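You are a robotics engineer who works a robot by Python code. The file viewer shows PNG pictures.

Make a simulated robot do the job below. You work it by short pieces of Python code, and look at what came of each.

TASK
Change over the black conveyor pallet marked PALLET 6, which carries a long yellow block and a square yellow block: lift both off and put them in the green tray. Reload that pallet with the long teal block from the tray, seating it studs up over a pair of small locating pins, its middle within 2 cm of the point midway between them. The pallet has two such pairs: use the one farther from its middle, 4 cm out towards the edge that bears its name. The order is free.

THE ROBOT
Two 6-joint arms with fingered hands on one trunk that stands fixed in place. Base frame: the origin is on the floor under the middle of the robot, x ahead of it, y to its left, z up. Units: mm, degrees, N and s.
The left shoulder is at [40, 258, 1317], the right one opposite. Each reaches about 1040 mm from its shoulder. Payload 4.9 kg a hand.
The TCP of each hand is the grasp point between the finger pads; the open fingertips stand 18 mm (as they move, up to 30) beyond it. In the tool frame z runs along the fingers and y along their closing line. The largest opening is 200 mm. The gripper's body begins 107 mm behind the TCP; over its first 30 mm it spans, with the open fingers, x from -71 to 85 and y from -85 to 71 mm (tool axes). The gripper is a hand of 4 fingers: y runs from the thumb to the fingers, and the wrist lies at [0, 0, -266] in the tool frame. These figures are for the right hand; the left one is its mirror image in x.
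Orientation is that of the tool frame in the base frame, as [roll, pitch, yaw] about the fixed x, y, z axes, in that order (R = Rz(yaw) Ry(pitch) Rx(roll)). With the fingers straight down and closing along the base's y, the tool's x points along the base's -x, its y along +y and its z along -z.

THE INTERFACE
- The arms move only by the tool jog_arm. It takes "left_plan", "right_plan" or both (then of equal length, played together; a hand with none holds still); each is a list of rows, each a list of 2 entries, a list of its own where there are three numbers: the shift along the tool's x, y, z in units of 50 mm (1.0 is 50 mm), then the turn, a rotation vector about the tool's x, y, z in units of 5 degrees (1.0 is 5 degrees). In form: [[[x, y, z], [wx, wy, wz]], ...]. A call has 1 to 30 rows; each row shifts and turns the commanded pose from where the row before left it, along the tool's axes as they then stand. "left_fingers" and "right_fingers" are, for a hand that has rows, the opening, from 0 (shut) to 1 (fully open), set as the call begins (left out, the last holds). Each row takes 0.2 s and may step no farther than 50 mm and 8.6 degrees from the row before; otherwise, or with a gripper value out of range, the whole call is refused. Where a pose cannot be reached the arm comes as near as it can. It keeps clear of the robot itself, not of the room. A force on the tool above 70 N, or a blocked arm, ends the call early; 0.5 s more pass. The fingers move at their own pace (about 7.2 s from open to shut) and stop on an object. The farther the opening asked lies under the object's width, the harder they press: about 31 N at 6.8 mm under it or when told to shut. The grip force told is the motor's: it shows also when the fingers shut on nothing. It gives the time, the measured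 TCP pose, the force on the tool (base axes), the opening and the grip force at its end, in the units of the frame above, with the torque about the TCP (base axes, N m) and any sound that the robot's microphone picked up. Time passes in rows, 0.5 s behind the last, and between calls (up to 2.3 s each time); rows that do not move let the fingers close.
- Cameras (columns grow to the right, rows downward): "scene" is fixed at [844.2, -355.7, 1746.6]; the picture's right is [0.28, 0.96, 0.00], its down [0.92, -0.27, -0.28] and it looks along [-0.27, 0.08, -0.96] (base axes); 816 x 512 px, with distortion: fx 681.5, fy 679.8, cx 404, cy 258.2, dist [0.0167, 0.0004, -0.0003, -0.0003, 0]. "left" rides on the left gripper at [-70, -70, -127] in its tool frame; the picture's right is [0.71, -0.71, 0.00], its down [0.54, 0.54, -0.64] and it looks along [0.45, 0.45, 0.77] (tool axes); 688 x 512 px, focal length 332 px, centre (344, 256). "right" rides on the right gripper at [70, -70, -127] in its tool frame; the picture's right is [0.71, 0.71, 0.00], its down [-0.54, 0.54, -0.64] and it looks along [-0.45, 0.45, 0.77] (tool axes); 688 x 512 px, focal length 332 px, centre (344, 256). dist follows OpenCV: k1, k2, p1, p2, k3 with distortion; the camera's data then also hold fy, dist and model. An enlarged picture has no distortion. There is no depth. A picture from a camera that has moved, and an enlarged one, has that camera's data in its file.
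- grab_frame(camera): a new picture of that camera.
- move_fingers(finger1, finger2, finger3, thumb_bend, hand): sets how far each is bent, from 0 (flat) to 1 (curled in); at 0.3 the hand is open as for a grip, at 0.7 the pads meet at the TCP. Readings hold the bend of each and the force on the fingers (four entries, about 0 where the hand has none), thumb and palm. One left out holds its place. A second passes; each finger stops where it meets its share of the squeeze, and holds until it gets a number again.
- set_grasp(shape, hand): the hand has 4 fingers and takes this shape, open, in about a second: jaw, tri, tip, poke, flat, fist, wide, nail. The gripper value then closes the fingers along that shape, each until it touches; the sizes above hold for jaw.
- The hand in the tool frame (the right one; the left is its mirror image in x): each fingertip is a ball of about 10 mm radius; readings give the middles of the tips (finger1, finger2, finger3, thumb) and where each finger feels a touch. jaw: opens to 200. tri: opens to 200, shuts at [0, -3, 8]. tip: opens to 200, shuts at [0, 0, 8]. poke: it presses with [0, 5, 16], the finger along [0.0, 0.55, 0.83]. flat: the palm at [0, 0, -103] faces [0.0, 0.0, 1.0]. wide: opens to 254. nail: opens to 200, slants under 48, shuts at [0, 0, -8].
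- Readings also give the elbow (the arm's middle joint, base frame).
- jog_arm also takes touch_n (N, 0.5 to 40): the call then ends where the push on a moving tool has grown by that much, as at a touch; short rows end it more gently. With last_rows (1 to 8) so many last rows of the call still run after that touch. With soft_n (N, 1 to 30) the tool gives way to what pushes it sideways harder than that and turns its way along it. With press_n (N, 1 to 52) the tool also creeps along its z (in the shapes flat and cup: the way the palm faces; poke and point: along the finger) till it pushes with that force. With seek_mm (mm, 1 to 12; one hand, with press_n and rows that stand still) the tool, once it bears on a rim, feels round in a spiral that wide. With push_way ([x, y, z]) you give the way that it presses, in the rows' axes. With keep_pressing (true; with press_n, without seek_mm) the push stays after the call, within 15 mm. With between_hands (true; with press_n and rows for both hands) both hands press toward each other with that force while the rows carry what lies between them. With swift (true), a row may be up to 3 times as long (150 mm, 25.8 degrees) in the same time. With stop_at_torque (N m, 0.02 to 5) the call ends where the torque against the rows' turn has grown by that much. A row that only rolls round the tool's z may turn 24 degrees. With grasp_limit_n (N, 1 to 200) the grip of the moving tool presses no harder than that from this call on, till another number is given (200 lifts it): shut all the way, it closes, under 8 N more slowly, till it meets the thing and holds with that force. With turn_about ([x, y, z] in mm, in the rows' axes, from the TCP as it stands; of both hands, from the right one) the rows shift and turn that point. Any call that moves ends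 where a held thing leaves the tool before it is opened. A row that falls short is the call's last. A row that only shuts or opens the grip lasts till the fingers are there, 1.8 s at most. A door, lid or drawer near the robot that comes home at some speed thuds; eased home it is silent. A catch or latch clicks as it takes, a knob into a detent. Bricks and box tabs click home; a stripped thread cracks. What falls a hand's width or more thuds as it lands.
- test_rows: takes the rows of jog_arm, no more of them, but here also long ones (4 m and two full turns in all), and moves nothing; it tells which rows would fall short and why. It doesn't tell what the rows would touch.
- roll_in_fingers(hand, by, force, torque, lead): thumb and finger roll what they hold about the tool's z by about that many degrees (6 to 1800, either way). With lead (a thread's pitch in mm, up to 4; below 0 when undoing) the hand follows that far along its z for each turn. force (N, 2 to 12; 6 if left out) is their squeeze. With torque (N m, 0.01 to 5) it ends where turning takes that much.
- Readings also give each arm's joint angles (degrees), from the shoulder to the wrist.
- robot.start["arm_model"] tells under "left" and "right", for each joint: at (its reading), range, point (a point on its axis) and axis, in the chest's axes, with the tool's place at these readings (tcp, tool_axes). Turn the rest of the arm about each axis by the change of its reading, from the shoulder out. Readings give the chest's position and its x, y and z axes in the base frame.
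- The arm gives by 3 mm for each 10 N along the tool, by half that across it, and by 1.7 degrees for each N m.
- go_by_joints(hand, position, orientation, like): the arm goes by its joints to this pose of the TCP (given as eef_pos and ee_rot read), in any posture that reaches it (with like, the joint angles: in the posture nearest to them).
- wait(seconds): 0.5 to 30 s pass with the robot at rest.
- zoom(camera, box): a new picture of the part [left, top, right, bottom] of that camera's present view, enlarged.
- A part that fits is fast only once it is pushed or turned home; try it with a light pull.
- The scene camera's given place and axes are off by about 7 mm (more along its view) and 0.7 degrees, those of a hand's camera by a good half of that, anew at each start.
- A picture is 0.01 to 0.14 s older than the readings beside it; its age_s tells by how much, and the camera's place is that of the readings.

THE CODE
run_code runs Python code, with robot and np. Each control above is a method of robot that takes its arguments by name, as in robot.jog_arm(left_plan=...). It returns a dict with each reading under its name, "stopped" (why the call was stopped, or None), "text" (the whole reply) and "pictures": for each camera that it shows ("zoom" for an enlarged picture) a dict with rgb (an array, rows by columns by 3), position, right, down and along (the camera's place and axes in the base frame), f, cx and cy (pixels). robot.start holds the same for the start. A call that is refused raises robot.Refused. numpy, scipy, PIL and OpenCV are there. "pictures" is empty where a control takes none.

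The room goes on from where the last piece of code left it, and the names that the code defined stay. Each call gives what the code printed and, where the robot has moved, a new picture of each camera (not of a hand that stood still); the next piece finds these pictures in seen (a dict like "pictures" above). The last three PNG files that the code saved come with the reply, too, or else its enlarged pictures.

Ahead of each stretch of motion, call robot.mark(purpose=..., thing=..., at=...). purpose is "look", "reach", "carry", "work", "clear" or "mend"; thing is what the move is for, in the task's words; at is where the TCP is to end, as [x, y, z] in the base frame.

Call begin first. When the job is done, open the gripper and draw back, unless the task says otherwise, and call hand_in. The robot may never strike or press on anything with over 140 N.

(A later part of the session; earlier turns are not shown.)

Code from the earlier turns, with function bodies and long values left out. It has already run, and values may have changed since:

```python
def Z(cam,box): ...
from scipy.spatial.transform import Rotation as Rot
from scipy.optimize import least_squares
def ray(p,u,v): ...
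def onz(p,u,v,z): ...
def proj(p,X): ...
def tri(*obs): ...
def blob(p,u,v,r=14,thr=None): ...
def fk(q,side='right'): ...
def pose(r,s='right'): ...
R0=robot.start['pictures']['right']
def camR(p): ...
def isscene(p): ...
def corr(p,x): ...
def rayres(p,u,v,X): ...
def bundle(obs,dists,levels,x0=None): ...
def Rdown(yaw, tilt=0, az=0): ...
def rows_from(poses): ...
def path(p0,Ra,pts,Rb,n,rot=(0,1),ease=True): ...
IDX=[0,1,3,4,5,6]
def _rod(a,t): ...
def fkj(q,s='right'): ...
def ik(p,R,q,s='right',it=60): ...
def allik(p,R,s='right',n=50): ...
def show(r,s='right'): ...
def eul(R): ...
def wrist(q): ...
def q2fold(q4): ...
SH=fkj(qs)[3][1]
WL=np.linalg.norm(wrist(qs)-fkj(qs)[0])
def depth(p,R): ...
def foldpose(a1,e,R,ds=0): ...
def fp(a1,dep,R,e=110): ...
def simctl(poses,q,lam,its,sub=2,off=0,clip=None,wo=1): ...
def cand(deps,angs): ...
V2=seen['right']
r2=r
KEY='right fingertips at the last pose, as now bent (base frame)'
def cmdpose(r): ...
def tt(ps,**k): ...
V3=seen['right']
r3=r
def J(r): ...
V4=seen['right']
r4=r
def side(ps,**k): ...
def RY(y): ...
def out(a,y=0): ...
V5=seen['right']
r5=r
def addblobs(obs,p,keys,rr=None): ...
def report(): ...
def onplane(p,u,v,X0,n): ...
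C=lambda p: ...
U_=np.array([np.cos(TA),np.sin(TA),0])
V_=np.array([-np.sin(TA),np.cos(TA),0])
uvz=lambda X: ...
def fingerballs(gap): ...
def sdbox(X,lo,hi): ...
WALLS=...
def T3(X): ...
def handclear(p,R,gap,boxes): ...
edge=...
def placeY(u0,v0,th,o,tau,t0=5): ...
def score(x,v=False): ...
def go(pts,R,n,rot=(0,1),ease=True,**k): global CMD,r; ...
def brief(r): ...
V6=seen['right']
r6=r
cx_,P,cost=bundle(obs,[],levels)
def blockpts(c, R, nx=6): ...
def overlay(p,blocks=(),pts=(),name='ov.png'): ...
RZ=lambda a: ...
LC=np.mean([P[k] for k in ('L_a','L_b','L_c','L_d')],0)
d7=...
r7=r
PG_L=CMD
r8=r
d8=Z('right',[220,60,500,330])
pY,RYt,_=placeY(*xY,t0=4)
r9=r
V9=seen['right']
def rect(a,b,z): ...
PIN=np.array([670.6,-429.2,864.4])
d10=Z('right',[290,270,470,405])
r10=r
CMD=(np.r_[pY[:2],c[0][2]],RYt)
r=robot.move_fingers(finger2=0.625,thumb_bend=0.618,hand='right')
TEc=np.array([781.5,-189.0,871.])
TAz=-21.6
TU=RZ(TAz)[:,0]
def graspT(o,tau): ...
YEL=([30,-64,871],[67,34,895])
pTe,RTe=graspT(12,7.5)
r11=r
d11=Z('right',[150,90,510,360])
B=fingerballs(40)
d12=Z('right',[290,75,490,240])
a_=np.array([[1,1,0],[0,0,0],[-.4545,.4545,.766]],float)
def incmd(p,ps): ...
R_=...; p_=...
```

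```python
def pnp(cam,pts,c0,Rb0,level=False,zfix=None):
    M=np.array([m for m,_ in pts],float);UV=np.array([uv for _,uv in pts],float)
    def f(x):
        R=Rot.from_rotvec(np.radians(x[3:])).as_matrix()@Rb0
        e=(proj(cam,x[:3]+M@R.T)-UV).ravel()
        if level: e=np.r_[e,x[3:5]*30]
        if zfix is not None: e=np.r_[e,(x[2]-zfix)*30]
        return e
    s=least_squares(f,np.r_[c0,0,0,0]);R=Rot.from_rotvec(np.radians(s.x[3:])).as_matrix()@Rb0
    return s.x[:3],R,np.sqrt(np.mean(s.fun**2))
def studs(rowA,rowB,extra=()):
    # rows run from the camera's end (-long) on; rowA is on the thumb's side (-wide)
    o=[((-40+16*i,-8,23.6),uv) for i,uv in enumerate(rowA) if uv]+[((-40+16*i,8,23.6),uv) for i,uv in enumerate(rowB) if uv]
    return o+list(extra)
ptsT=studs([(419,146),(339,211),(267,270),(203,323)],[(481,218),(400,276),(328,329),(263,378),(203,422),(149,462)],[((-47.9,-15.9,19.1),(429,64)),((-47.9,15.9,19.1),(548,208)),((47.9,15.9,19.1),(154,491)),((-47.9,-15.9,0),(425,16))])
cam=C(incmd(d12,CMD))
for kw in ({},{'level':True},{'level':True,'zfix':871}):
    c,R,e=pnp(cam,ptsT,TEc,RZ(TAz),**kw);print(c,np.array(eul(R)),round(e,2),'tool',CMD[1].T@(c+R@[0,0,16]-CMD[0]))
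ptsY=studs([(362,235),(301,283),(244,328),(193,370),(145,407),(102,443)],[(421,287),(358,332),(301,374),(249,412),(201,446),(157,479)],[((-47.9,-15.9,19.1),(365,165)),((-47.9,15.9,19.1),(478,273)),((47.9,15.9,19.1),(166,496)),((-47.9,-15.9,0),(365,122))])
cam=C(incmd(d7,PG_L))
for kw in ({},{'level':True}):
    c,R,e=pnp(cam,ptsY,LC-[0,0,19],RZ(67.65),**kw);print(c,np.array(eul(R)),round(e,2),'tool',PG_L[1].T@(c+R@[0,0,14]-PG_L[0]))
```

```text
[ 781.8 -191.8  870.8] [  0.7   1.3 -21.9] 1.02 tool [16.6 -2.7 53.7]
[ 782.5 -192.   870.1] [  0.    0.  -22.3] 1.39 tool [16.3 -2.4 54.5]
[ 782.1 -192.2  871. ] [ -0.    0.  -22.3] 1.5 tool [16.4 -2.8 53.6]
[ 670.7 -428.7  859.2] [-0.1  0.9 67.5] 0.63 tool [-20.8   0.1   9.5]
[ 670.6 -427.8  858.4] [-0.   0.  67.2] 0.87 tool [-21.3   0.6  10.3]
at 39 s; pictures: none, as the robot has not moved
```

```python
TEc=np.array([781.8,-191.3,871.]);TAz=-21.9;TU=RZ(TAz)[:,0]
pTe,RTe=graspT(12,7.5);pTe=pTe-[0,0,1.5];print(pTe)
robot.mark(purpose='reach',thing='long teal block',at=pTe.tolist())
go([pTe+[0,0,40],pTe+[0,0,30],pTe],RTe,10,ease=False,touch_n=3)
```

```text
[ 792.  -195.4  892.7]
{'stopped': "stopped in row 10 (right hand): the force on the tool changed by as much as was asked; the commanded pose now lies on the row's line, as far along as the tool got", 'time_s': 41.8, 'eef_pos': [792.3, -195.1, 894.1], 'ee_rot': [179.9, 7.7, 158.5], 'ft_force': [0.2, 0.0, 0.4], 'wrist_torque': [-0.01, -0.03, 0.02], 'finger_gap': 41.0, 'grasp_force': 0.0, 'bend': [0.0, 0.62, 0.0, 0.62], 'finger forces': [0.0, 0.0, 0.0, 0.1, 0.4, 0.0], 'fingertips': [[145.8, -0.1, -13.5], [0.2, 30.3, 8.6], [-146.2, -0.4, -13.2], [-0.3, -29.6, 8.4]], 'touch': [None, None, None, [6.1, -31.1, 18.7]], 'joint angles': [54.8, -6.4, 0.0, 43.8, 29.6, -112.1, -27.6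], 'stopped in row 10 (right hand)': "the force on the tool changed by as much as was asked; the commanded pose now lies on the row's line, as far along as the tool got"}
at 42 s; pictures: scene, right
```

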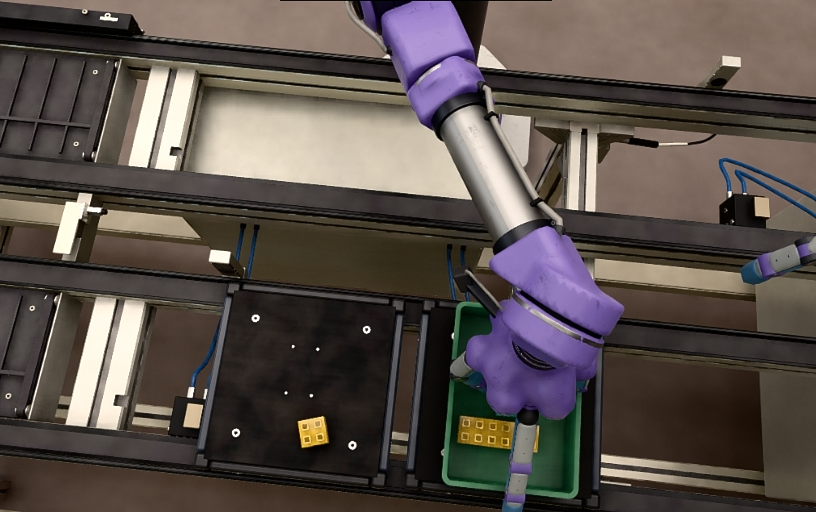

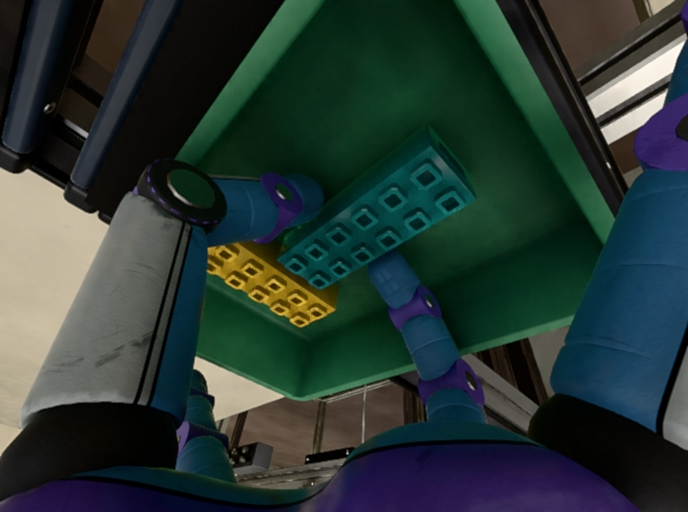

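```python
def cmdpos(r,R):
    T=np.array(r['right_fingertips']);o=[];g=np.random.default_rng(2)
    for k in range(8):
        d=g.uniform(-2,2,3);t=robot.test_rows(right_plan=[[(d/50).tolist(),[0,0,0]]])
        o+=list(np.array(t[KEY])-(d+T)@R.T)
    return np.mean(o,0)
CMD=(cmdpos(r,RTe),RTe);print(CMD[0],np.degrees(Rot.from_matrix(cmdpose(r)[1]@RTe.T).as_rotvec()))
r=robot.move_fingers(finger2=0.7,thumb_bend=0.7,hand='right');brief(r)
PG_T=CMD
d13=Z('right',[260,110,510,300])
```

```text
[ 791.3 -195.   894.3] [-0.3 -0.   0.2]
{'stopped': None, 'time_s': 43.1, 'eef_pos': [792.1, -194.0, 898.0], 'ee_rot': [179.9, 7.8, 158.5], 'ft_force': [-0.9, -1.0, 7.0], 'mean force': [-0.27, -0.86, 2.94], 'wrist_torque': [0.04, 0.0, 0.02], 'finger_gap': 134.3, 'grasp_force': 6.7, 'bend': [0.0, 0.62, 0.0, 0.69], 'finger forces': [0.1, 6.7, 0.0, 0.1, 6.6, 0.1], 'fingertips': [[145.8, -0.1, -13.5], [0.3, 26.8, 11.0], [-146.2, -0.4, -13.2], [0.1, -19.2, 12.0]], 'touch': [None, [0.7, 21.2, 14.7], None, [0.8, -13.9, 12.9]], 'joint angles': [54.9, -6.4, 0.0, 44.1, 29.7, -112.4, -27.4]}
at 43 s; pictures: scene, right, 438_zoom.png
```

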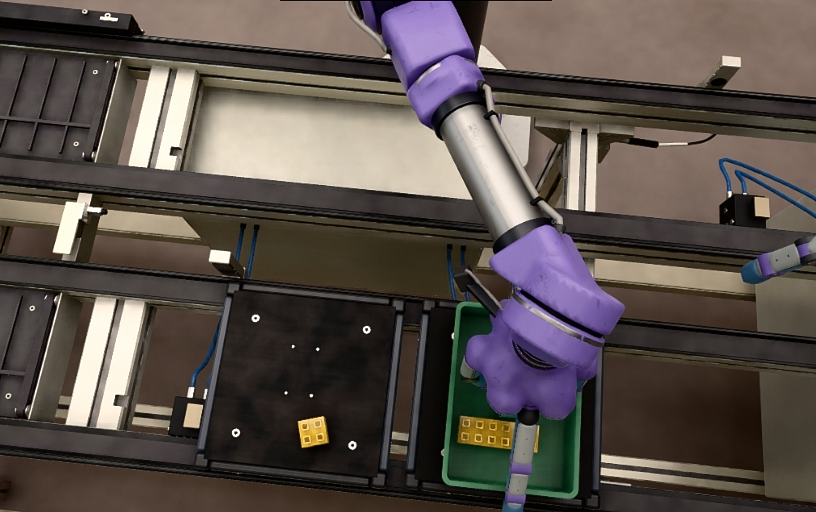

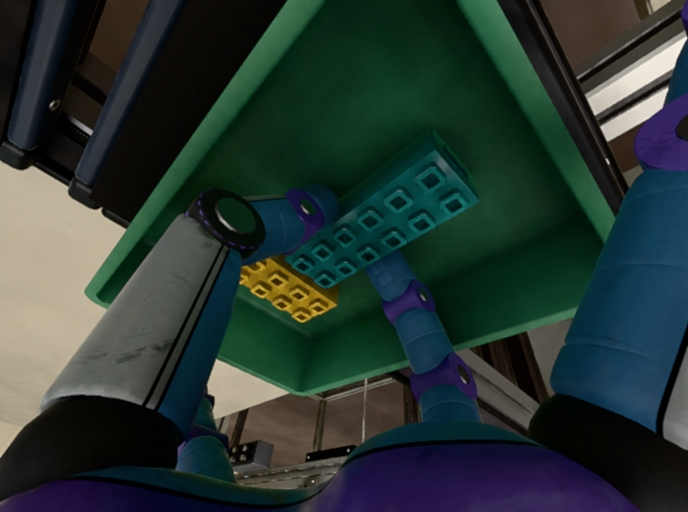

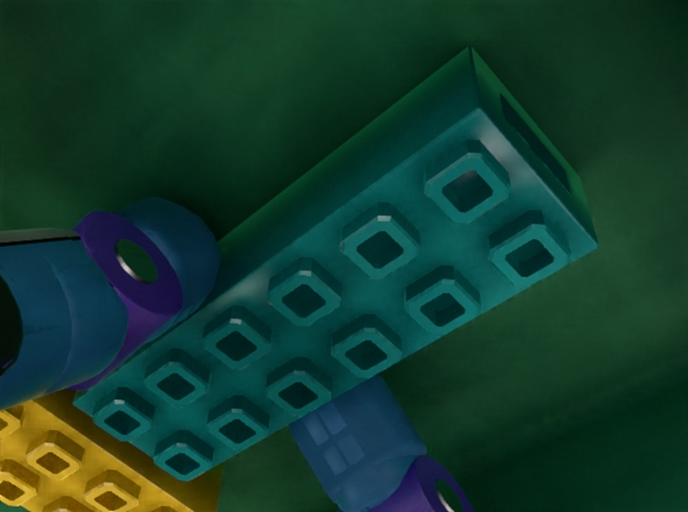

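```python
robot.mark(purpose='carry',thing='long teal block',at=[675,-418,886])
ps=[CMD]+[(CMD[0]+[0,0,h],RTe) for h in (4,10,20,34,48,60,66)]
r=robot.jog_arm(right_plan=rows_from(ps));CMD=ps[-1];brief(r)
d14=Z('right',[260,110,510,300])
```

```text
{'stopped': None, 'time_s': 44.9, 'eef_pos': [792.4, -195.5, 958.8], 'ee_rot': [179.9, 7.7, 158.5], 'ft_force': [-0.3, -0.1, 0.6], 'wrist_torque': [0.01, -0.01, 0.0], 'finger_gap': 132.2, 'grasp_force': 9.3, 'bend': [0.0, 0.56, 0.0, 0.72], 'finger forces': [0.0, 9.1, 0.0, 0.1, 8.9, 0.1], 'fingertips': [[145.8, -0.1, -13.5], [-0.7, 38.8, 17.5], [-146.2, -0.4, -13.2], [-0.2, -6.1, 6.3]], 'touch': [None, [0.6, 33.0, 13.8], None, [0.4, 0.5, 8.9]], 'joint angles': [57.0, -6.6, 0.0, 49.2, 35.8, -123.4, -21.9]}
at 45 s; pictures: scene, right, 441_zoom.png
```

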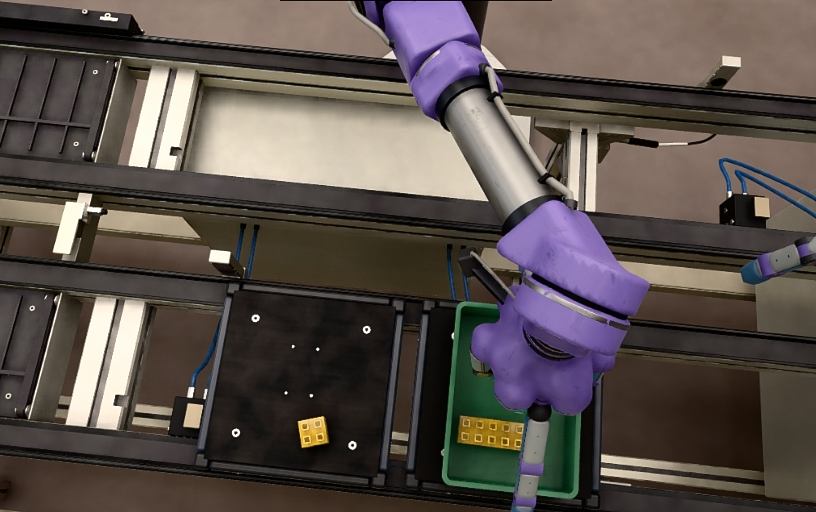

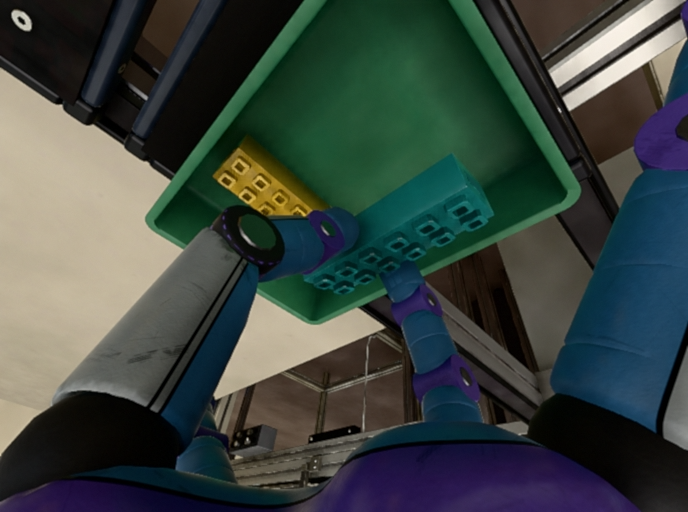

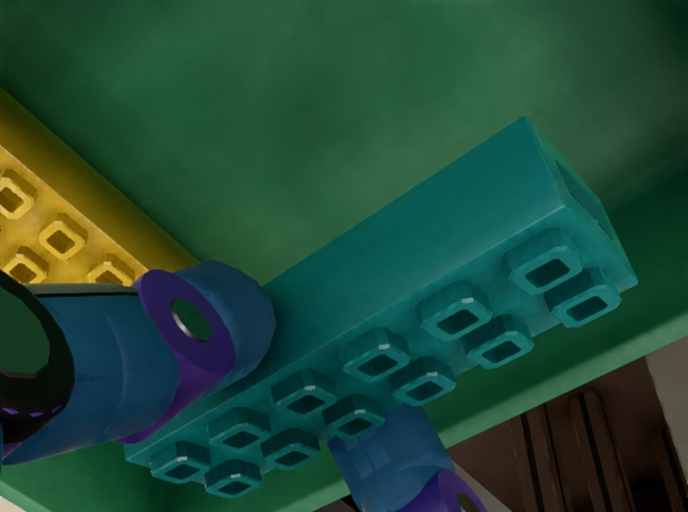

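```python
ptsT=studs([(547,272),(458,320),(378,363),(304,402),(240,436),(181,468)],[(587,305),(501,351),(424,389),(355,424),(292,456),(234,485)],[((-47.9,-15.9,19.1),(565,205)),((-47.9,15.9,19.1),(638,282)),((47.9,-15.9,19.1),(126,460)),((-47.9,-15.9,0),(527,115))])
I_=(np.zeros(3),np.eye(3))
def inhand(p,pts):
    c,R,e=pnp(C(incmd(p,I_)),pts,np.array([-12,5,25.]),np.diag([-1,1,-1.]))
    print('tool',c,np.degrees(Rot.from_matrix(R@np.diag([-1,1,-1.])).as_rotvec()),round(e,2),'base',CMD[0]+CMD[1]@c,np.array(eul(CMD[1]@R)))
    for t in r['right_fingertips']+[t for t in r.get('right_touch',[]) if t]: print('   ',R.T@(np.array(t)-c))
    return c,R
cH,RH=inhand(d14,ptsT)
```

```text
tool [13.4 12.1 25.2] [21.3  7.9  2.4] 1.59 base [ 786.6 -180.1  933.5] [-21.   -0.2 -25.7]
    [-135.2  -27.4   12.5]
    [11.2 22.3 18.7]
    [153.9 -23.2  53.6]
    [ 12.2 -23.6  12.8]
    [ 9.8 15.5 19.8]
    [ 11.5 -16.5  12.7]
at 45 s; pictures: none, as the robot has not moved
```

```python
robot.mark(purpose='mend',thing='long teal block',at=(PG_T[0]+[0,0,8]).tolist())
go([PG_T[0]+[0,0,24]],RTe,5)
go([PG_T[0]+[0,0,8]],RTe,6,ease=False,touch_n=1.5)
if r['stopped']: CMD=(cmdpos(r,RTe),RTe)
print(CMD[0])
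```

```text
{'stopped': None, 'time_s': 46.3, 'eef_pos': [792.5, -194.5, 917.2], 'ee_rot': [179.9, 7.6, 158.5], 'ft_force': [0.4, -0.1, 0.2], 'wrist_torque': [-0.02, -0.04, 0.0], 'finger_gap': 132.2, 'grasp_force': 8.7, 'bend': [0.0, 0.56, 0.0, 0.72], 'finger forces': [0.0, 9.2, 0.1, 0.0, 9.0, 0.0], 'fingertips': [[145.8, -0.1, -13.5], [-0.7, 38.8, 17.5], [-146.2, -0.4, -13.2], [-0.2, -6.1, 6.3]], 'touch': [None, [0.0, 32.9, 14.1], None, [0.0, 0.9, 9.3]], 'joint angles': [55.5, -6.5, 0.0, 45.9, 31.8, -116.2, -25.6]}
{'stopped': "stopped in row 6 (right hand): the force on the tool changed by as much as was asked; the commanded pose now lies on the row's line, as far along as the tool got", 'time_s': 48.3, 'eef_pos': [791.8, -194.6, 903.8], 'ee_rot': [180.0, 7.7, 158.4], 'ft_force': [0.4, -0.8, 1.0], 'wrist_torque': [0.06, 0.02, 0.01], 'finger_gap': 132.2, 'grasp_force': 9.1, 'bend': [0.0, 0.56, 0.0, 0.72], 'finger forces': [0.0, 8.9, 0.1, 0.0, 9.2, 0.0], 'fingertips': [[145.8, -0.1, -13.5], [-0.7, 38.8, 17.5], [-146.2, -0.4, -13.2], [-0.2, -6.1, 6.3]], 'touch': [None, [0.0, 32.4, 14.3], None, [0.3, 0.5, 9.1]], 'joint angles': [55.0, -6.4, 0.0, 44.7, 30.4, -113.6, -26.9], 'stopped in row 6 (right hand)': "the force on the tool changed by as much as was asked; the commanded pose now lies on the row's line, as far along as the tool got"}
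[ 791.3 -194.6  902.8]
at 48 s; pictures: scene, right
```

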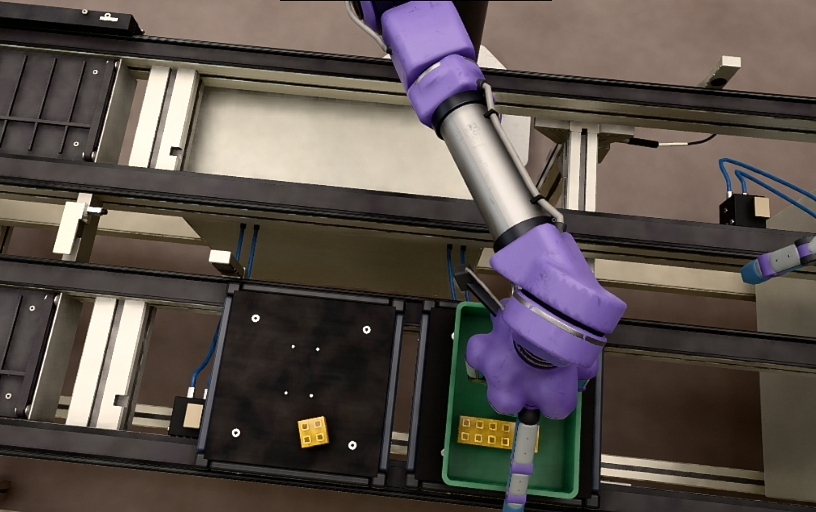

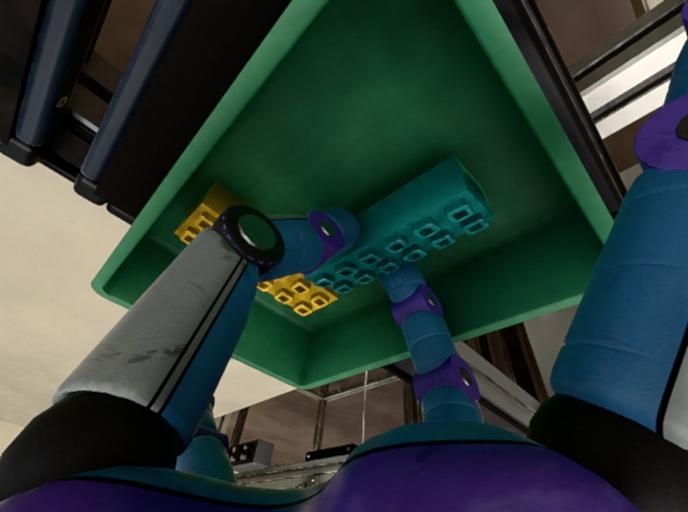

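```python
pc=CMD[0].copy();Y=RTe[:,1]
go([pc+[0,0,2]-Y*2,pc-Y*10+[0,0,0.7]],RTe,3,ease=False)
go([pc+[0,0,0.7]],RTe,2,ease=False,right_fingers=0.2)
```

```text
{'stopped': None, 'time_s': 49.2, 'eef_pos': [787.2, -203.9, 903.4], 'ee_rot': [179.8, 7.6, 158.5], 'ft_force': [-0.3, -1.1, -0.5], 'wrist_torque': [0.01, -0.01, -0.02], 'finger_gap': 132.2, 'grasp_force': 9.1, 'bend': [0.0, 0.56, 0.0, 0.72], 'finger forces': [0.0, 9.0, 0.1, 0.0, 9.0, 0.0], 'fingertips': [[145.8, -0.1, -13.5], [-0.7, 38.8, 17.5], [-146.2, -0.4, -13.2], [-0.2, -6.1, 6.3]], 'touch': [None, [0.2, 32.7, 13.7], None, [0.2, 1.5, 9.4]], 'joint angles': [53.8, -5.6, 0.0, 46.9, 31.6, -115.0, -26.8]}
{'stopped': None, 'time_s': 50.1, 'eef_pos': [789.7, -194.9, 903.3], 'ee_rot': [180.0, 7.7, 158.5], 'ft_force': [0.0, 0.1, -0.2], 'wrist_torque': [-0.02, 0.01, -0.03], 'finger_gap': 36.5, 'grasp_force': 0.0, 'bend': [0.0, 0.56, 0.0, 0.64], 'finger forces': [0.0, 0.2, 0.0, 0.0, 0.0, 0.1], 'fingertips': [[145.8, -0.1, -13.5], [0.0, 41.8, 12.3], [-146.2, -0.4, -13.2], [0.3, -25.0, 7.8]], 'joint angles': [54.8, -6.4, 0.0, 45.1, 30.5, -114.0, -26.7]}
at 50 s; pictures: scene, right
```

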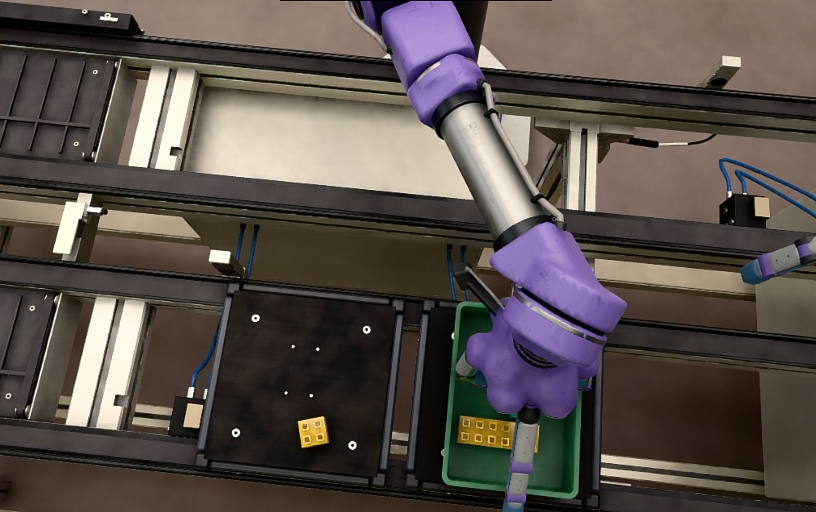

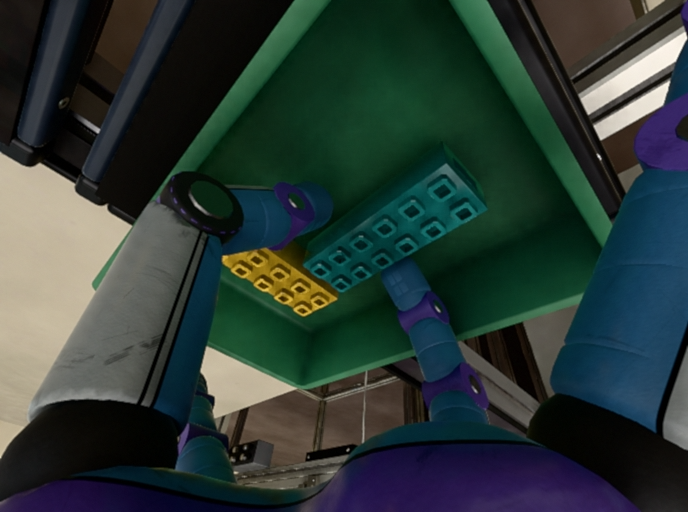

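```python
d15=Z('right',[260,110,510,300])
print(robot.test_rows(right_plan=[[[0,0,0],[0,0,0]]])[KEY], [ (CMD[0]+CMD[1]@np.array(t)).round().tolist() for t in r['right_fingertips']])
```

```text
[[655.0, -141.0, 897.0], [808.0, -158.0, 892.0], [924.0, -248.0, 936.0], [783.0, -220.0, 896.0]] [[655.0, -140.0, 898.0], [808.0, -156.0, 891.0], [924.0, -248.0, 936.0], [783.0, -218.0, 896.0]]
at 50 s; pictures: scene, 461_zoom.png
```

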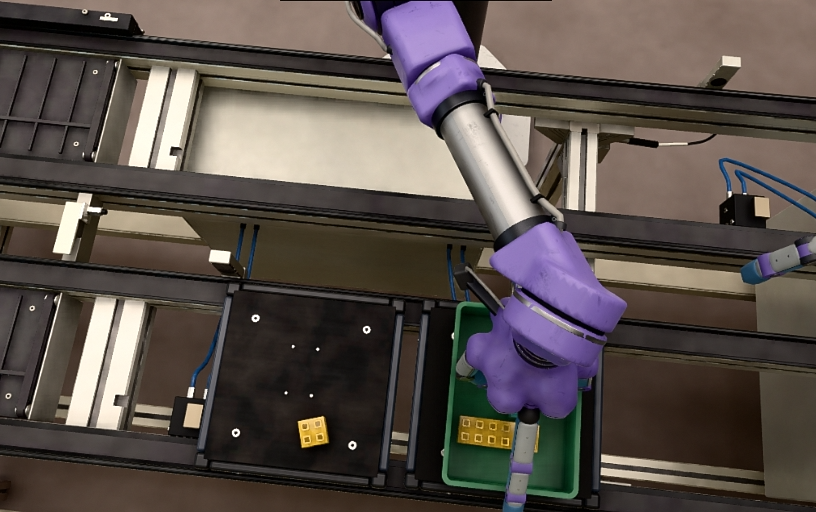

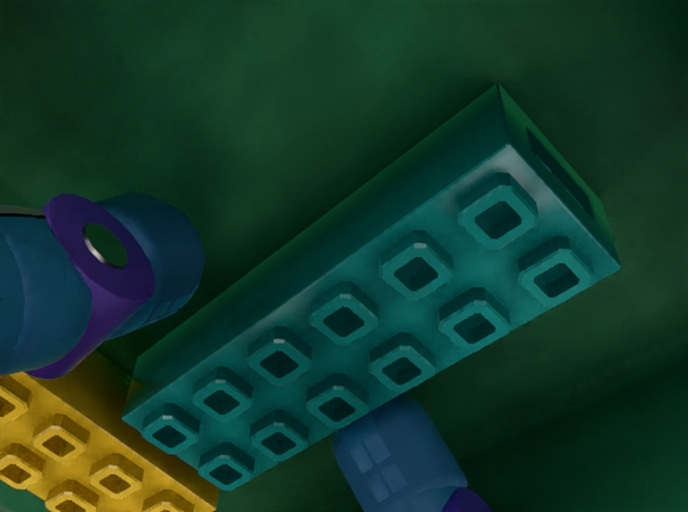

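```python
CMD=(cmdpos(r,RTe),RTe);print(CMD[0])
ptsT=studs([(497,217),(415,272),(344,320),(280,362),(222,400),(169,434)],[(557,278),(474,326),(402,370),(337,408),(278,441),(225,472)],[((-47.9,-15.9,19.1),(508,142)),((-47.9,15.9,19.1),(621,267)),((47.9,-15.9,19.1),(122,417)),((-47.9,-15.9,0),(497,83))])
cH,RH=inhand(d15,ptsT)
print(uvz(CMD[0]+CMD[1]@cH),uvz(CMD[0]),uvz(PG_T[0]))
```

```text
[ 791.3 -195.3  903.6]
tool [12.9 15.1 31.2] [-1.   8.8 -0.7] 0.97 base [ 788.9 -178.   870.9] [  1.    1.3 -21.1]
    [-138.3  -12.9   24.1]
    [10.3 26.9 20.2]
    [150.3 -16.5  68.5]
    [  8.3 -39.8  25.8]
[-24.1  12.4 870.9] [-15.3  -2.7 903.6] [-15.4  -2.4 894.3]
at 50 s; pictures: scene
```

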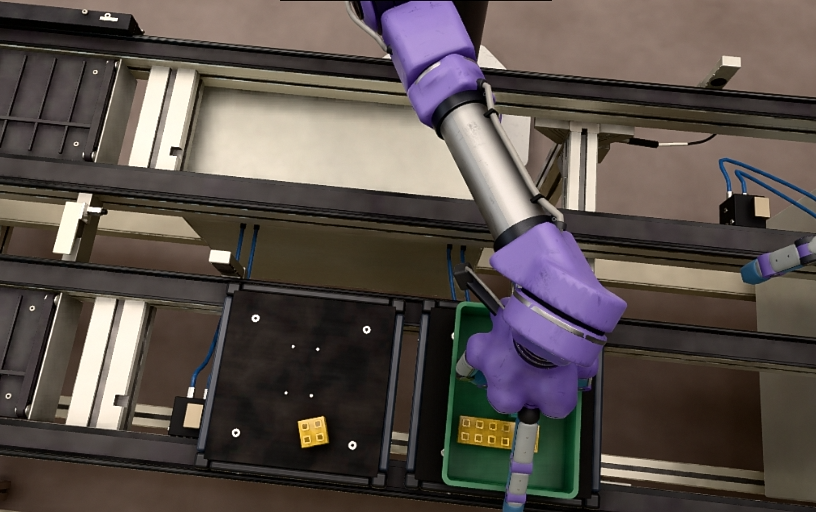

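```python
go([CMD[0]-[0,0,5]],RTe,3,ease=False,touch_n=3)
if r['stopped']: CMD=(cmdpos(r,RTe),RTe)
d16=Z('right',[260,110,510,300])
```

```text
{'stopped': None, 'time_s': 51.0, 'eef_pos': [791.3, -194.1, 898.7], 'ee_rot': [179.9, 7.7, 158.5], 'ft_force': [-0.3, 0.5, 0.9], 'wrist_torque': [-0.03, 0.02, 0.01], 'finger_gap': 41.0, 'grasp_force': 0.1, 'bend': [0.0, 0.62, 0.0, 0.62], 'finger forces': [0.0, 0.0, 0.1, 0.0, 0.0, 0.0], 'fingertips': [[145.8, -0.1, -13.5], [1.0, 31.3, 8.5], [-146.2, -0.4, -13.2], [-0.4, -28.6, 7.8]], 'joint angles': [54.8, -6.4, 0.0, 44.4, 30.1, -113.0, -27.2]}
at 51 s; pictures: scene, right, 475_zoom.png
```

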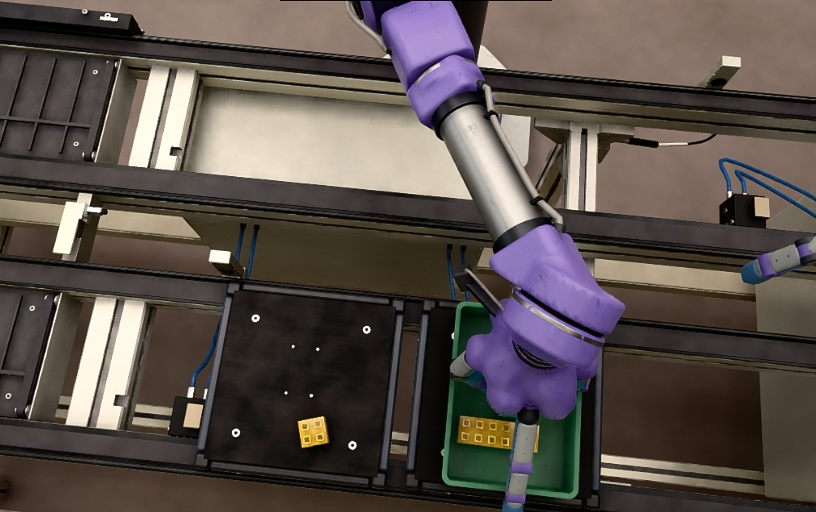

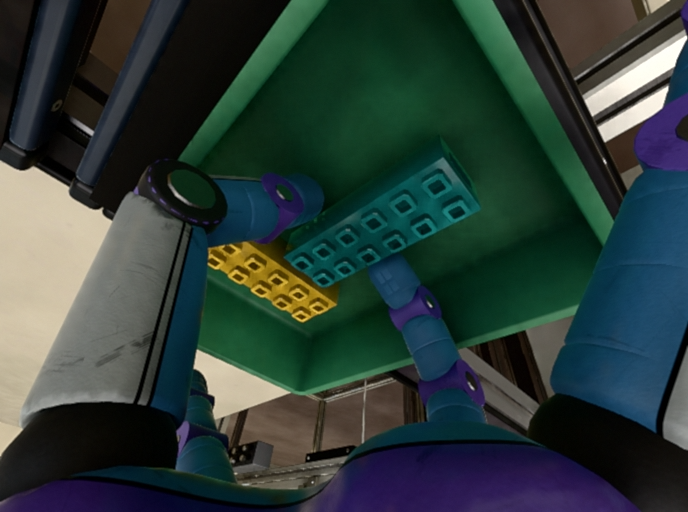

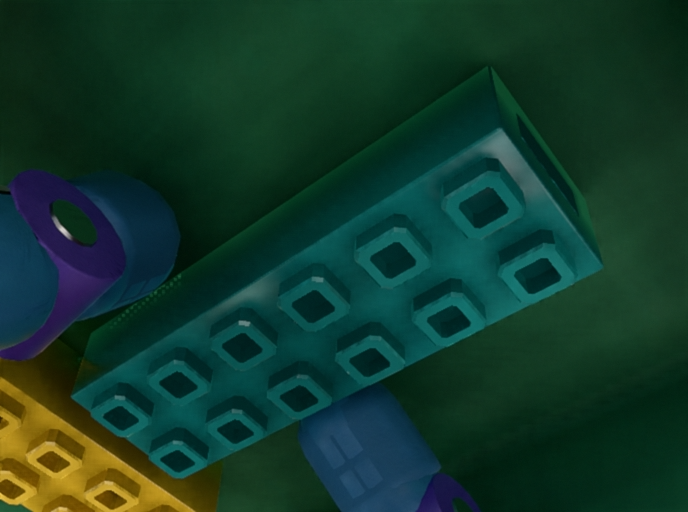

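```python
ptsT=studs([(483,205),(393,258),(314,305),(243,347),(178,385),(121,418)],[(536,274),(448,320),(369,362),(298,398),(235,431),(177,461)],[((-47.9,-15.9,19.1),(501,127)),((-47.9,15.9,19.1),(603,267)),((47.9,-15.9,19.1),(71,396)),((-47.9,-15.9,0),(490,66))])
cH,RH=inhand(d16,ptsT)
yawb=eul(CMD[1]@RH)[2]
RTe=Rdown(180+yawb,7.5,yawb)
pn=CMD[0]+Y*1.0;pn[2]=894.6
robot.mark(purpose='mend',thing='long teal block',at=pn.tolist())
go([pn],RTe,2,ease=False)
r=robot.jog_arm(right_plan=[[[0,0,0],[0,0,0]]],right_fingers=0.11,grasp_limit_n=14);brief(r)
d17=Z('right',[260,110,510,300])
```

```text
tool [12.4  5.5 26.2] [-0.7  8.3  4.2] 0.95 base [ 785.1 -186.9  870.9] [  1.    0.8 -26. ]
    [-136.9  -15.1   20.3]
    [ 6.9 26.7 18.7]
    [151.3   6.1  61.9]
    [ 12.5 -32.9  20.7]
{'stopped': None, 'time_s': 51.7, 'eef_pos': [792.1, -194.0, 894.6], 'ee_rot': [179.9, 7.5, 154.2], 'ft_force': [-0.5, -0.7, -0.7], 'wrist_torque': [0.01, 0.0, -0.01], 'finger_gap': 41.0, 'grasp_force': 0.0, 'bend': [0.0, 0.62, 0.0, 0.62], 'finger forces': [0.1, 0.0, 0.0, 0.0, 0.0, 0.0], 'fingertips': [[145.8, -0.1, -13.5], [0.5, 30.2, 7.5], [-146.2, -0.4, -13.2], [-0.4, -28.6, 7.8]], 'joint angles': [55.2, -6.6, 0.0, 43.1, 29.0, -112.1, -23.1]}
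{'stopped': None, 'time_s': 53.0, 'eef_pos': [792.2, -193.7, 894.6], 'ee_rot': [179.9, 7.7, 154.2], 'ft_force': [0.9, 1.0, -0.1], 'mean force': [0.21, 0.18, 0.2], 'wrist_torque': [0.0, 0.0, -0.01], 'finger_gap': 31.1, 'grasp_force': 14.3, 'bend': [0.13, 0.65, 0.13, 0.64], 'finger forces': [0.0, 11.2, 0.1, 0.1, 11.2, 0.0], 'fingertips': [[135.1, 0.1, -5.4], [-0.3, 21.7, 7.3], [-134.7, -0.5, -4.6], [0.5, -23.6, 7.2]], 'touch': [None, [-0.1, 16.1, 7.4], None, [0.5, -16.3, 7.2]], 'joint angles': [55.1, -6.6, 0.0, 43.2, 29.0, -112.1, -23.2]}
at 53 s; pictures: scene, right, 480_zoom.png
```

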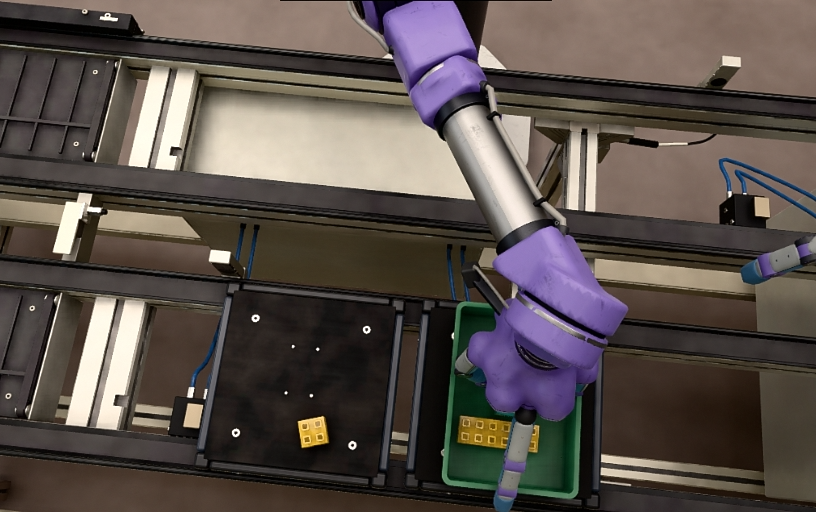

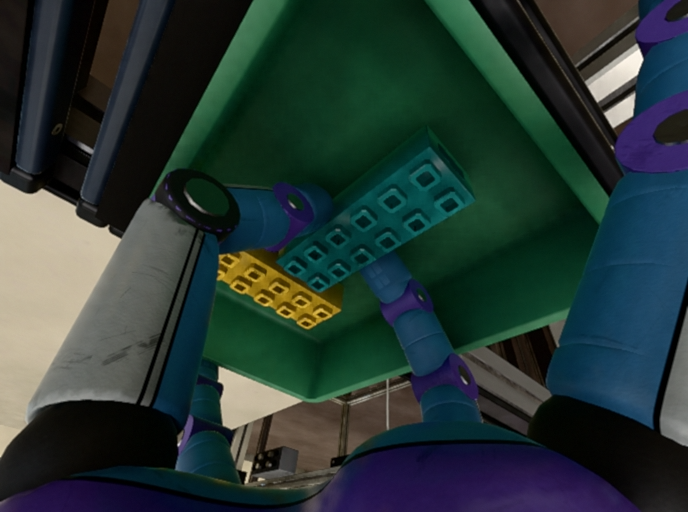

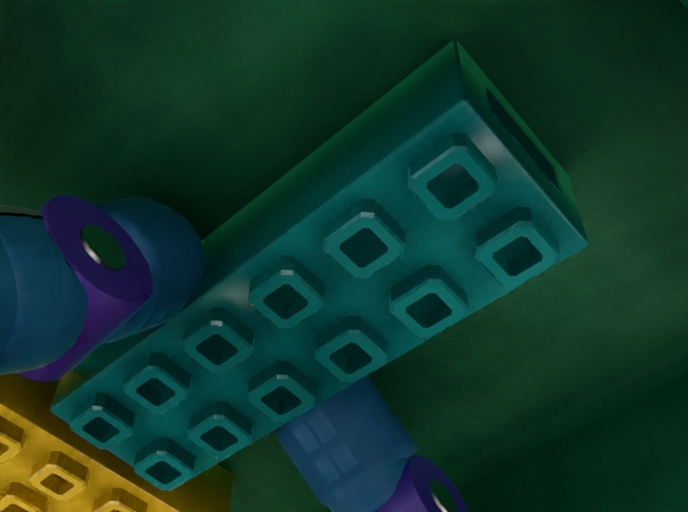

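```python
robot.mark(purpose='carry',thing='long teal block',at=[674,-420,884])
r=robot.move_fingers(finger1=0,finger3=0,hand='right');brief(r)
ptsT=studs([(453,185),(364,246),(286,299),(218,348),(156,391),(101,429)],[(518,256),(429,310),(351,358),(282,400),(220,437),(164,471)],[((-47.9,-15.9,19.1),(465,97)),((-47.9,15.9,19.1),(589,242)),((47.9,-15.9,19.1),(49,410)),((-47.9,-15.9,0),(455,39))])
cH,RH=inhand(d17,ptsT);PG_T=CMD
Rb=CMD[1]@RH;cb=CMD[0]+CMD[1]@cH;yb=eul(Rb)[2]
Q=RZ(67.7-yb);RP=Q@CMD[1];pP=np.r_[PIN[:2],859.3]+Q@(CMD[0]-cb);print(pP,eul(RP))
qq=np.array(r['right_joint angles'])[IDX]
ps=path(*CMD,[CMD[0]+[0,0,66]],RTe,6)
ps+=path(*ps[-1],[ps[-1][0]+[-20,-40,12],pP+[10,30,90],pP+[0,0,70],pP+[0,0,32]],RP,16)[1:]
tr=simctl(ps,qq,3,10);print(tr.min(0),tr.max(0));print(robot.test_rows(right_plan=rows_from(ps))['text'])
for p_,R_ in ps:
    h,zm=handclear(p_,R_,31,WALLS);E_=p_+(cH+edge[:,[1,0,2]]@RH.T)@R_.T
    print(p_,round(min(h)),round(zm),round(min(sdbox(T3(E_),*w).min() for w in WALLS)),round(E_[:,2].min()))
```

```text
{'stopped': None, 'time_s': 54.0, 'eef_pos': [792.2, -193.6, 894.7], 'ee_rot': [179.9, 7.7, 154.2], 'ft_force': [0.2, 0.6, -0.1], 'mean force': [-0.07, -0.01, 0.08], 'wrist_torque': [-0.02, -0.01, 0.0], 'finger_gap': 126.8, 'grasp_force': 11.4, 'bend': [0.1, 0.65, 0.1, 0.64], 'finger forces': [0.1, 11.2, 0.1, 0.0, 11.1, 0.0], 'fingertips': [[139.6, 0.3, -8.9], [-0.3, 21.7, 7.3], [-138.1, 0.5, -8.1], [0.5, -23.6, 7.2]], 'touch': [None, [0.2, 16.2, 7.0], None, [-0.2, -15.8, 6.4]], 'joint angles': [55.1, -6.6, 0.0, 43.2, 29.0, -112.1, -23.2]}
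tool [12.3 -0.7 20.8] [-1.   7.7  0.5] 0.78 base [ 782.8 -190.9  872.4] [  1.1   0.2 -26.5]
    [-130.1    0.2   12.4]
    [10.5 22.8 14.7]
    [145.2   3.3  48.7]
    [ 10.1 -22.5  15.5]
    [10.  17.3 15. ]
    [ 10.6 -14.7  16.2]
[ 673.5 -420.1  881.5] [179.99999999999997, 7.499999999999991, -111.8366414499973]
[  38.5   -7.    43.5   29.6 -146.1 -108.6] [  57.7   21.4   74.9   82.  -113.5  -16.9]
every row is in reach
right fingertips at the last pose, as now bent (base frame): [[623.0, -549.0, 904.0], [654.0, -411.0, 907.0], [725.0, -294.0, 940.0], [696.0, -428.0, 907.0]]
[ 791.7 -194.4  894.6] 1 877 29 872
[ 791.7 -194.4  900.3] 5 882 29 878
[ 791.7 -194.4  913.9] 14 896 29 891
[ 791.7 -194.4  927.6] 23 910 29 905
[ 791.7 -194.4  941.3] 32 923 29 919
[ 791.7 -194.4  954.9] 40 937 32 932
[ 791.7 -194.4  960.6] 44 943 34 938
[ 790.2 -197.3  961.4] 42 943 35 939
[ 785.6 -206.2  963.2] 37 945 36 940
[ 777.7 -221.1  965.1] 31 947 29 942
[ 767.3 -240.2  966.6] 30 949 25 944
[ 757.  -259.3  967.3] 35 949 26 945
[ 746.6 -278.4  967.4] 30 949 26 945
[ 736.3 -297.6  967. ] 34 949 26 944
[ 726.  -316.7  965.9] 46 948 34 943
[ 715.8 -335.8  964.1] 64 946 49 941
[ 705.7 -354.9  961.4] 66 944 66 939
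[ 695.9 -373.8  957.4] 61 939 85 935
[ 686.4 -392.4  951.2] 55 933 105 928
[ 678.2 -409.3  940.6] 49 923 124 918
[ 674.2 -418.2  926.9] 41 909 135 904
[ 673.5 -420.   916.9] 34 899 137 894
[ 673.5 -420.1  913.5] 32 896 138 891
at 54 s; pictures: scene, right
```

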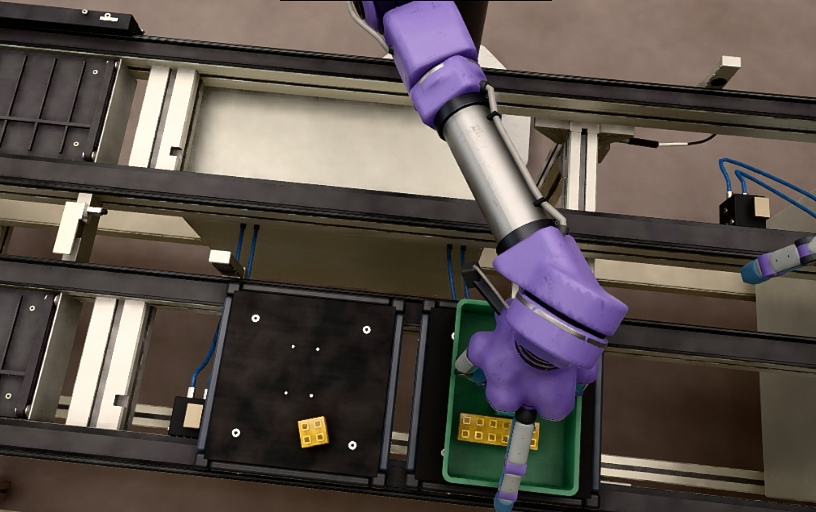

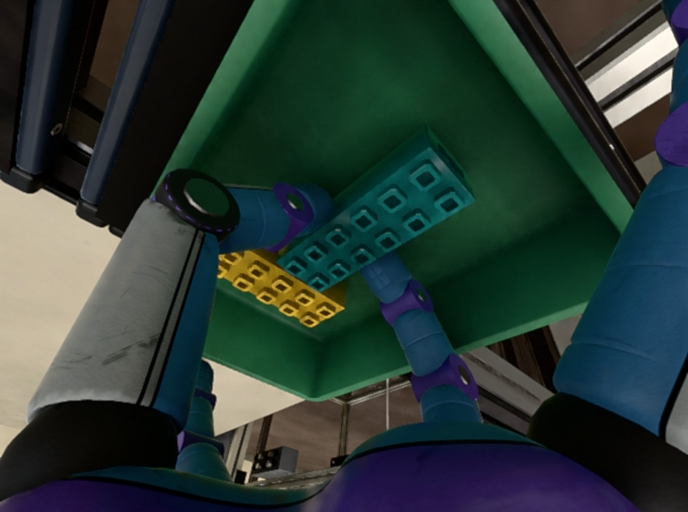

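```python
ps=[CMD]+[(CMD[0]+[0,0,h],RTe) for h in (4,12,26,42)]
ps+=path(*ps[-1],[ps[-1][0]+[0,0,45],ps[-1][0]+[-20,-40,36],pP+[10,30,90],pP+[0,0,70],pP+[0,0,24]],RP,16,rot=(0.06,0.92),ease=False)[1:]+[(pP+[0,0,15],RP),(pP+[0,0,12],RP)]
tr=simctl(ps,qq,3,10);print(tr.min(0),tr.max(0))
print([ (round(min(handclear(p_,R_,31,WALLS)[0])),round(min(sdbox(T3(p_+(cH+edge[:,[1,0,2]]@RH.T)@R_.T),*w).min() for w in WALLS))) for p_,R_ in ps])
t=tt(ps[1:]);assert 'every' in t,t
robot.mark(purpose='carry',thing='long teal block',at=pP.tolist())
r=robot.jog_arm(right_plan=rows_from(ps));CMD=ps[-1];brief(r)
d18=Z('right',[260,110,510,300]);d18b=Z('right',[150,30,550,330]);V18=robot.grab_frame(camera='right')['pictures']['right']
```

```text
[  37.5   -6.9   43.3   29.5 -146.2 -112.2] [  56.7   21.2   74.1   82.  -113.2  -17.6]
[(1, 29), (4, 29), (9, 29), (18, 29), (29, 29), (36, 31), (34, 35), (31, 27), (33, 28), (36, 28), (32, 28), (34, 27), (44, 31), (57, 42), (70, 55), (64, 71), (58, 88), (52, 105), (45, 122), (37, 135), (27, 138), (24, 138), (23, 138)]
{'stopped': None, 'time_s': 58.8, 'eef_pos': [675.8, -421.8, 894.5], 'ee_rot': [179.8, 7.6, -112.0], 'ft_force': [-0.4, 0.4, -0.1], 'wrist_torque': [-0.04, -0.03, -0.02], 'finger_gap': 127.5, 'grasp_force': 11.2, 'bend': [0.04, 0.65, 0.11, 0.64], 'finger forces': [0.0, 11.2, 0.0, 0.1, 11.1, 0.0], 'fingertips': [[139.9, 0.5, -11.0], [-0.3, 21.7, 7.3], [-138.1, 0.5, -8.1], [0.5, -23.6, 7.2]], 'touch': [None, [0.1, 15.1, 7.4], None, [0.4, -15.6, 7.1]], 'joint angles': [37.7, 21.0, 0.0, 69.5, 75.6, -135.2, -112.9]}
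at 59 s; pictures: scene, right, 487_zoom.png, 488_zoom.png
```

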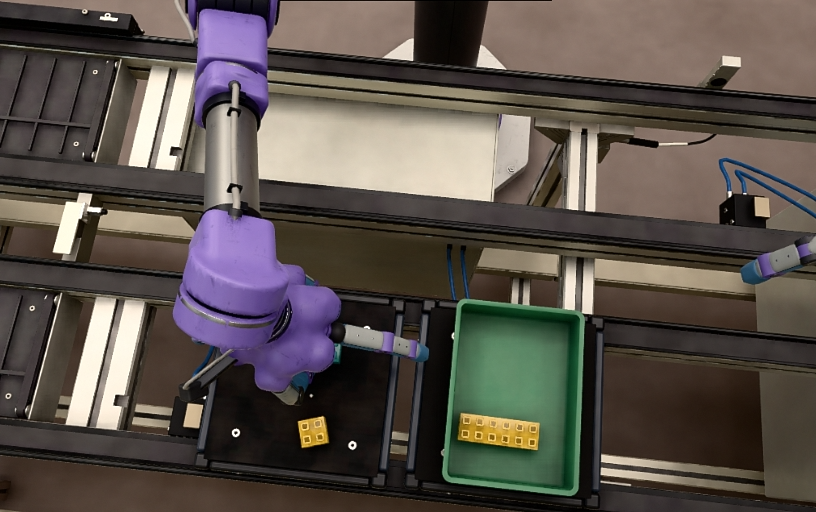

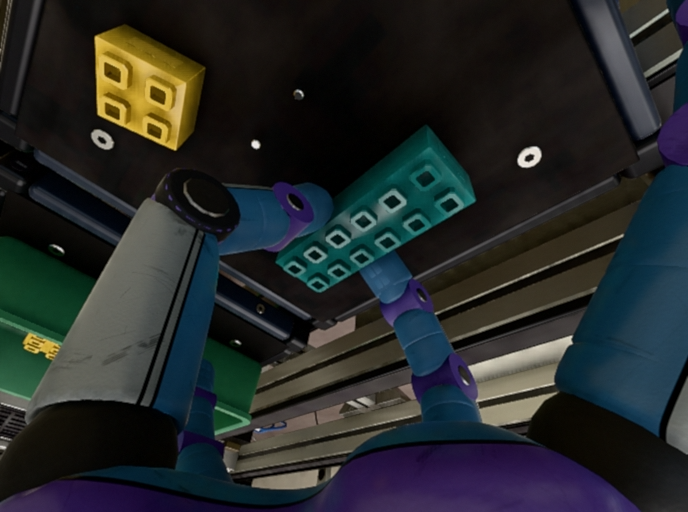

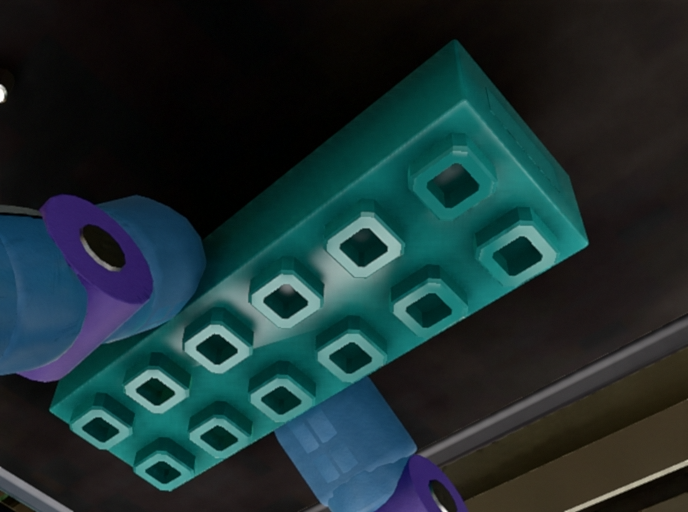

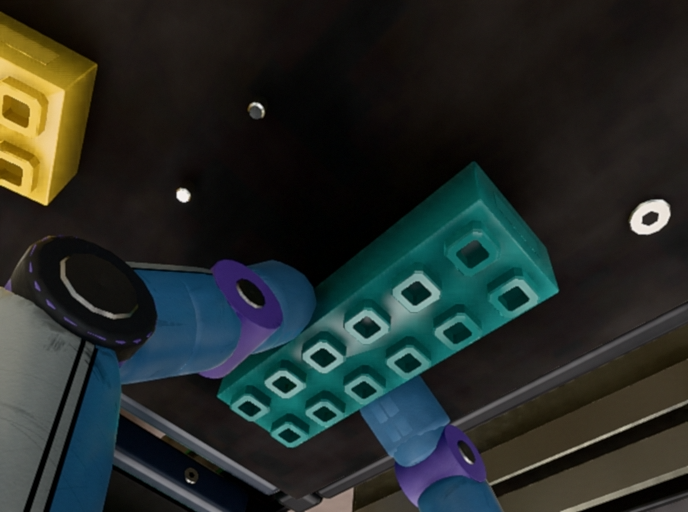

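```python
k1=Z('right',[70,10,330,204]);k2=Z('right',[480,120,580,195])
def camfit(feats,ps):
    def mk(x): return (ps[0]+x[:3],Rot.from_rotvec(np.radians(x[3:])).as_matrix()@ps[1])
    def f(x):
        o=[rayres(C(incmd(p,mk(x))),u,v,X)[0]/0.2 for p,u,v,X in feats]
        return np.concatenate(o+[x[:3]/2,x[3:]/0.3])
    s=least_squares(f,np.zeros(6));print('dx',s.x.round(2).tolist(),'res',np.linalg.norm(s.fun[:-6].reshape(-1,3)*0.2,axis=1).round(2).tolist());return mk(s.x)
def tozoom(p,u,v): return p['cx']+(u-344)*p['f']/332.1,p['cy']+(v-256)*p['f']/332.1
feats=[(k1,*blob(k1,*tozoom(k1,102,139),45),P['s4']),(k1,*blob(k1,*tozoom(k1,255.5,144.5),22),P['p2']),(k1,*blob(k1,*tozoom(k1,298.5,95),22,thr=50),P['p1']),(k2,*blob(k2,*tozoom(k2,529,157),110),P['s1'])]
print([f[1:3] for f in feats])
TP=camfit(feats,CMD)
cb=TP[0]+TP[1]@cH;print(cb,eul(TP[1]@RH),'off u,v',(cb-PIN)@U_,(cb-PIN)@V_)
print(cmdpos(r,RP),CMD[0],fkj(np.array(r['right_joint angles'])[IDX])[0],V18['position']-incmd(V18,CMD)['position'])
```

```text
[(np.float64(85.6811224489796), np.float64(341.45714285714286)), (np.float64(490.640866873065), np.float64(354.4117647058824)), (np.float64(606.361216730038), np.float64(221.0722433460076)), (np.float64(340.6445139911635), np.float64(253.3713794796269))]
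dx [0.55, -0.31, -0.51, -0.16, -0.11, -0.05] res [0.19, 0.21, 0.37, 0.14]
[ 671.2 -429.6  870.8] [0.9055909370635689, 0.3035577576034437, 67.65276045430562] off u,v 0.6820963832474513 -0.12254184372797348
[ 674.3 -420.   893.8] [ 673.5 -420.1  893.5] [ 674.7 -421.2  891.1] [-1.1 -0.1  0.1]
at 59 s; pictures: scene, 491_zoom.png, 492_zoom.png
```

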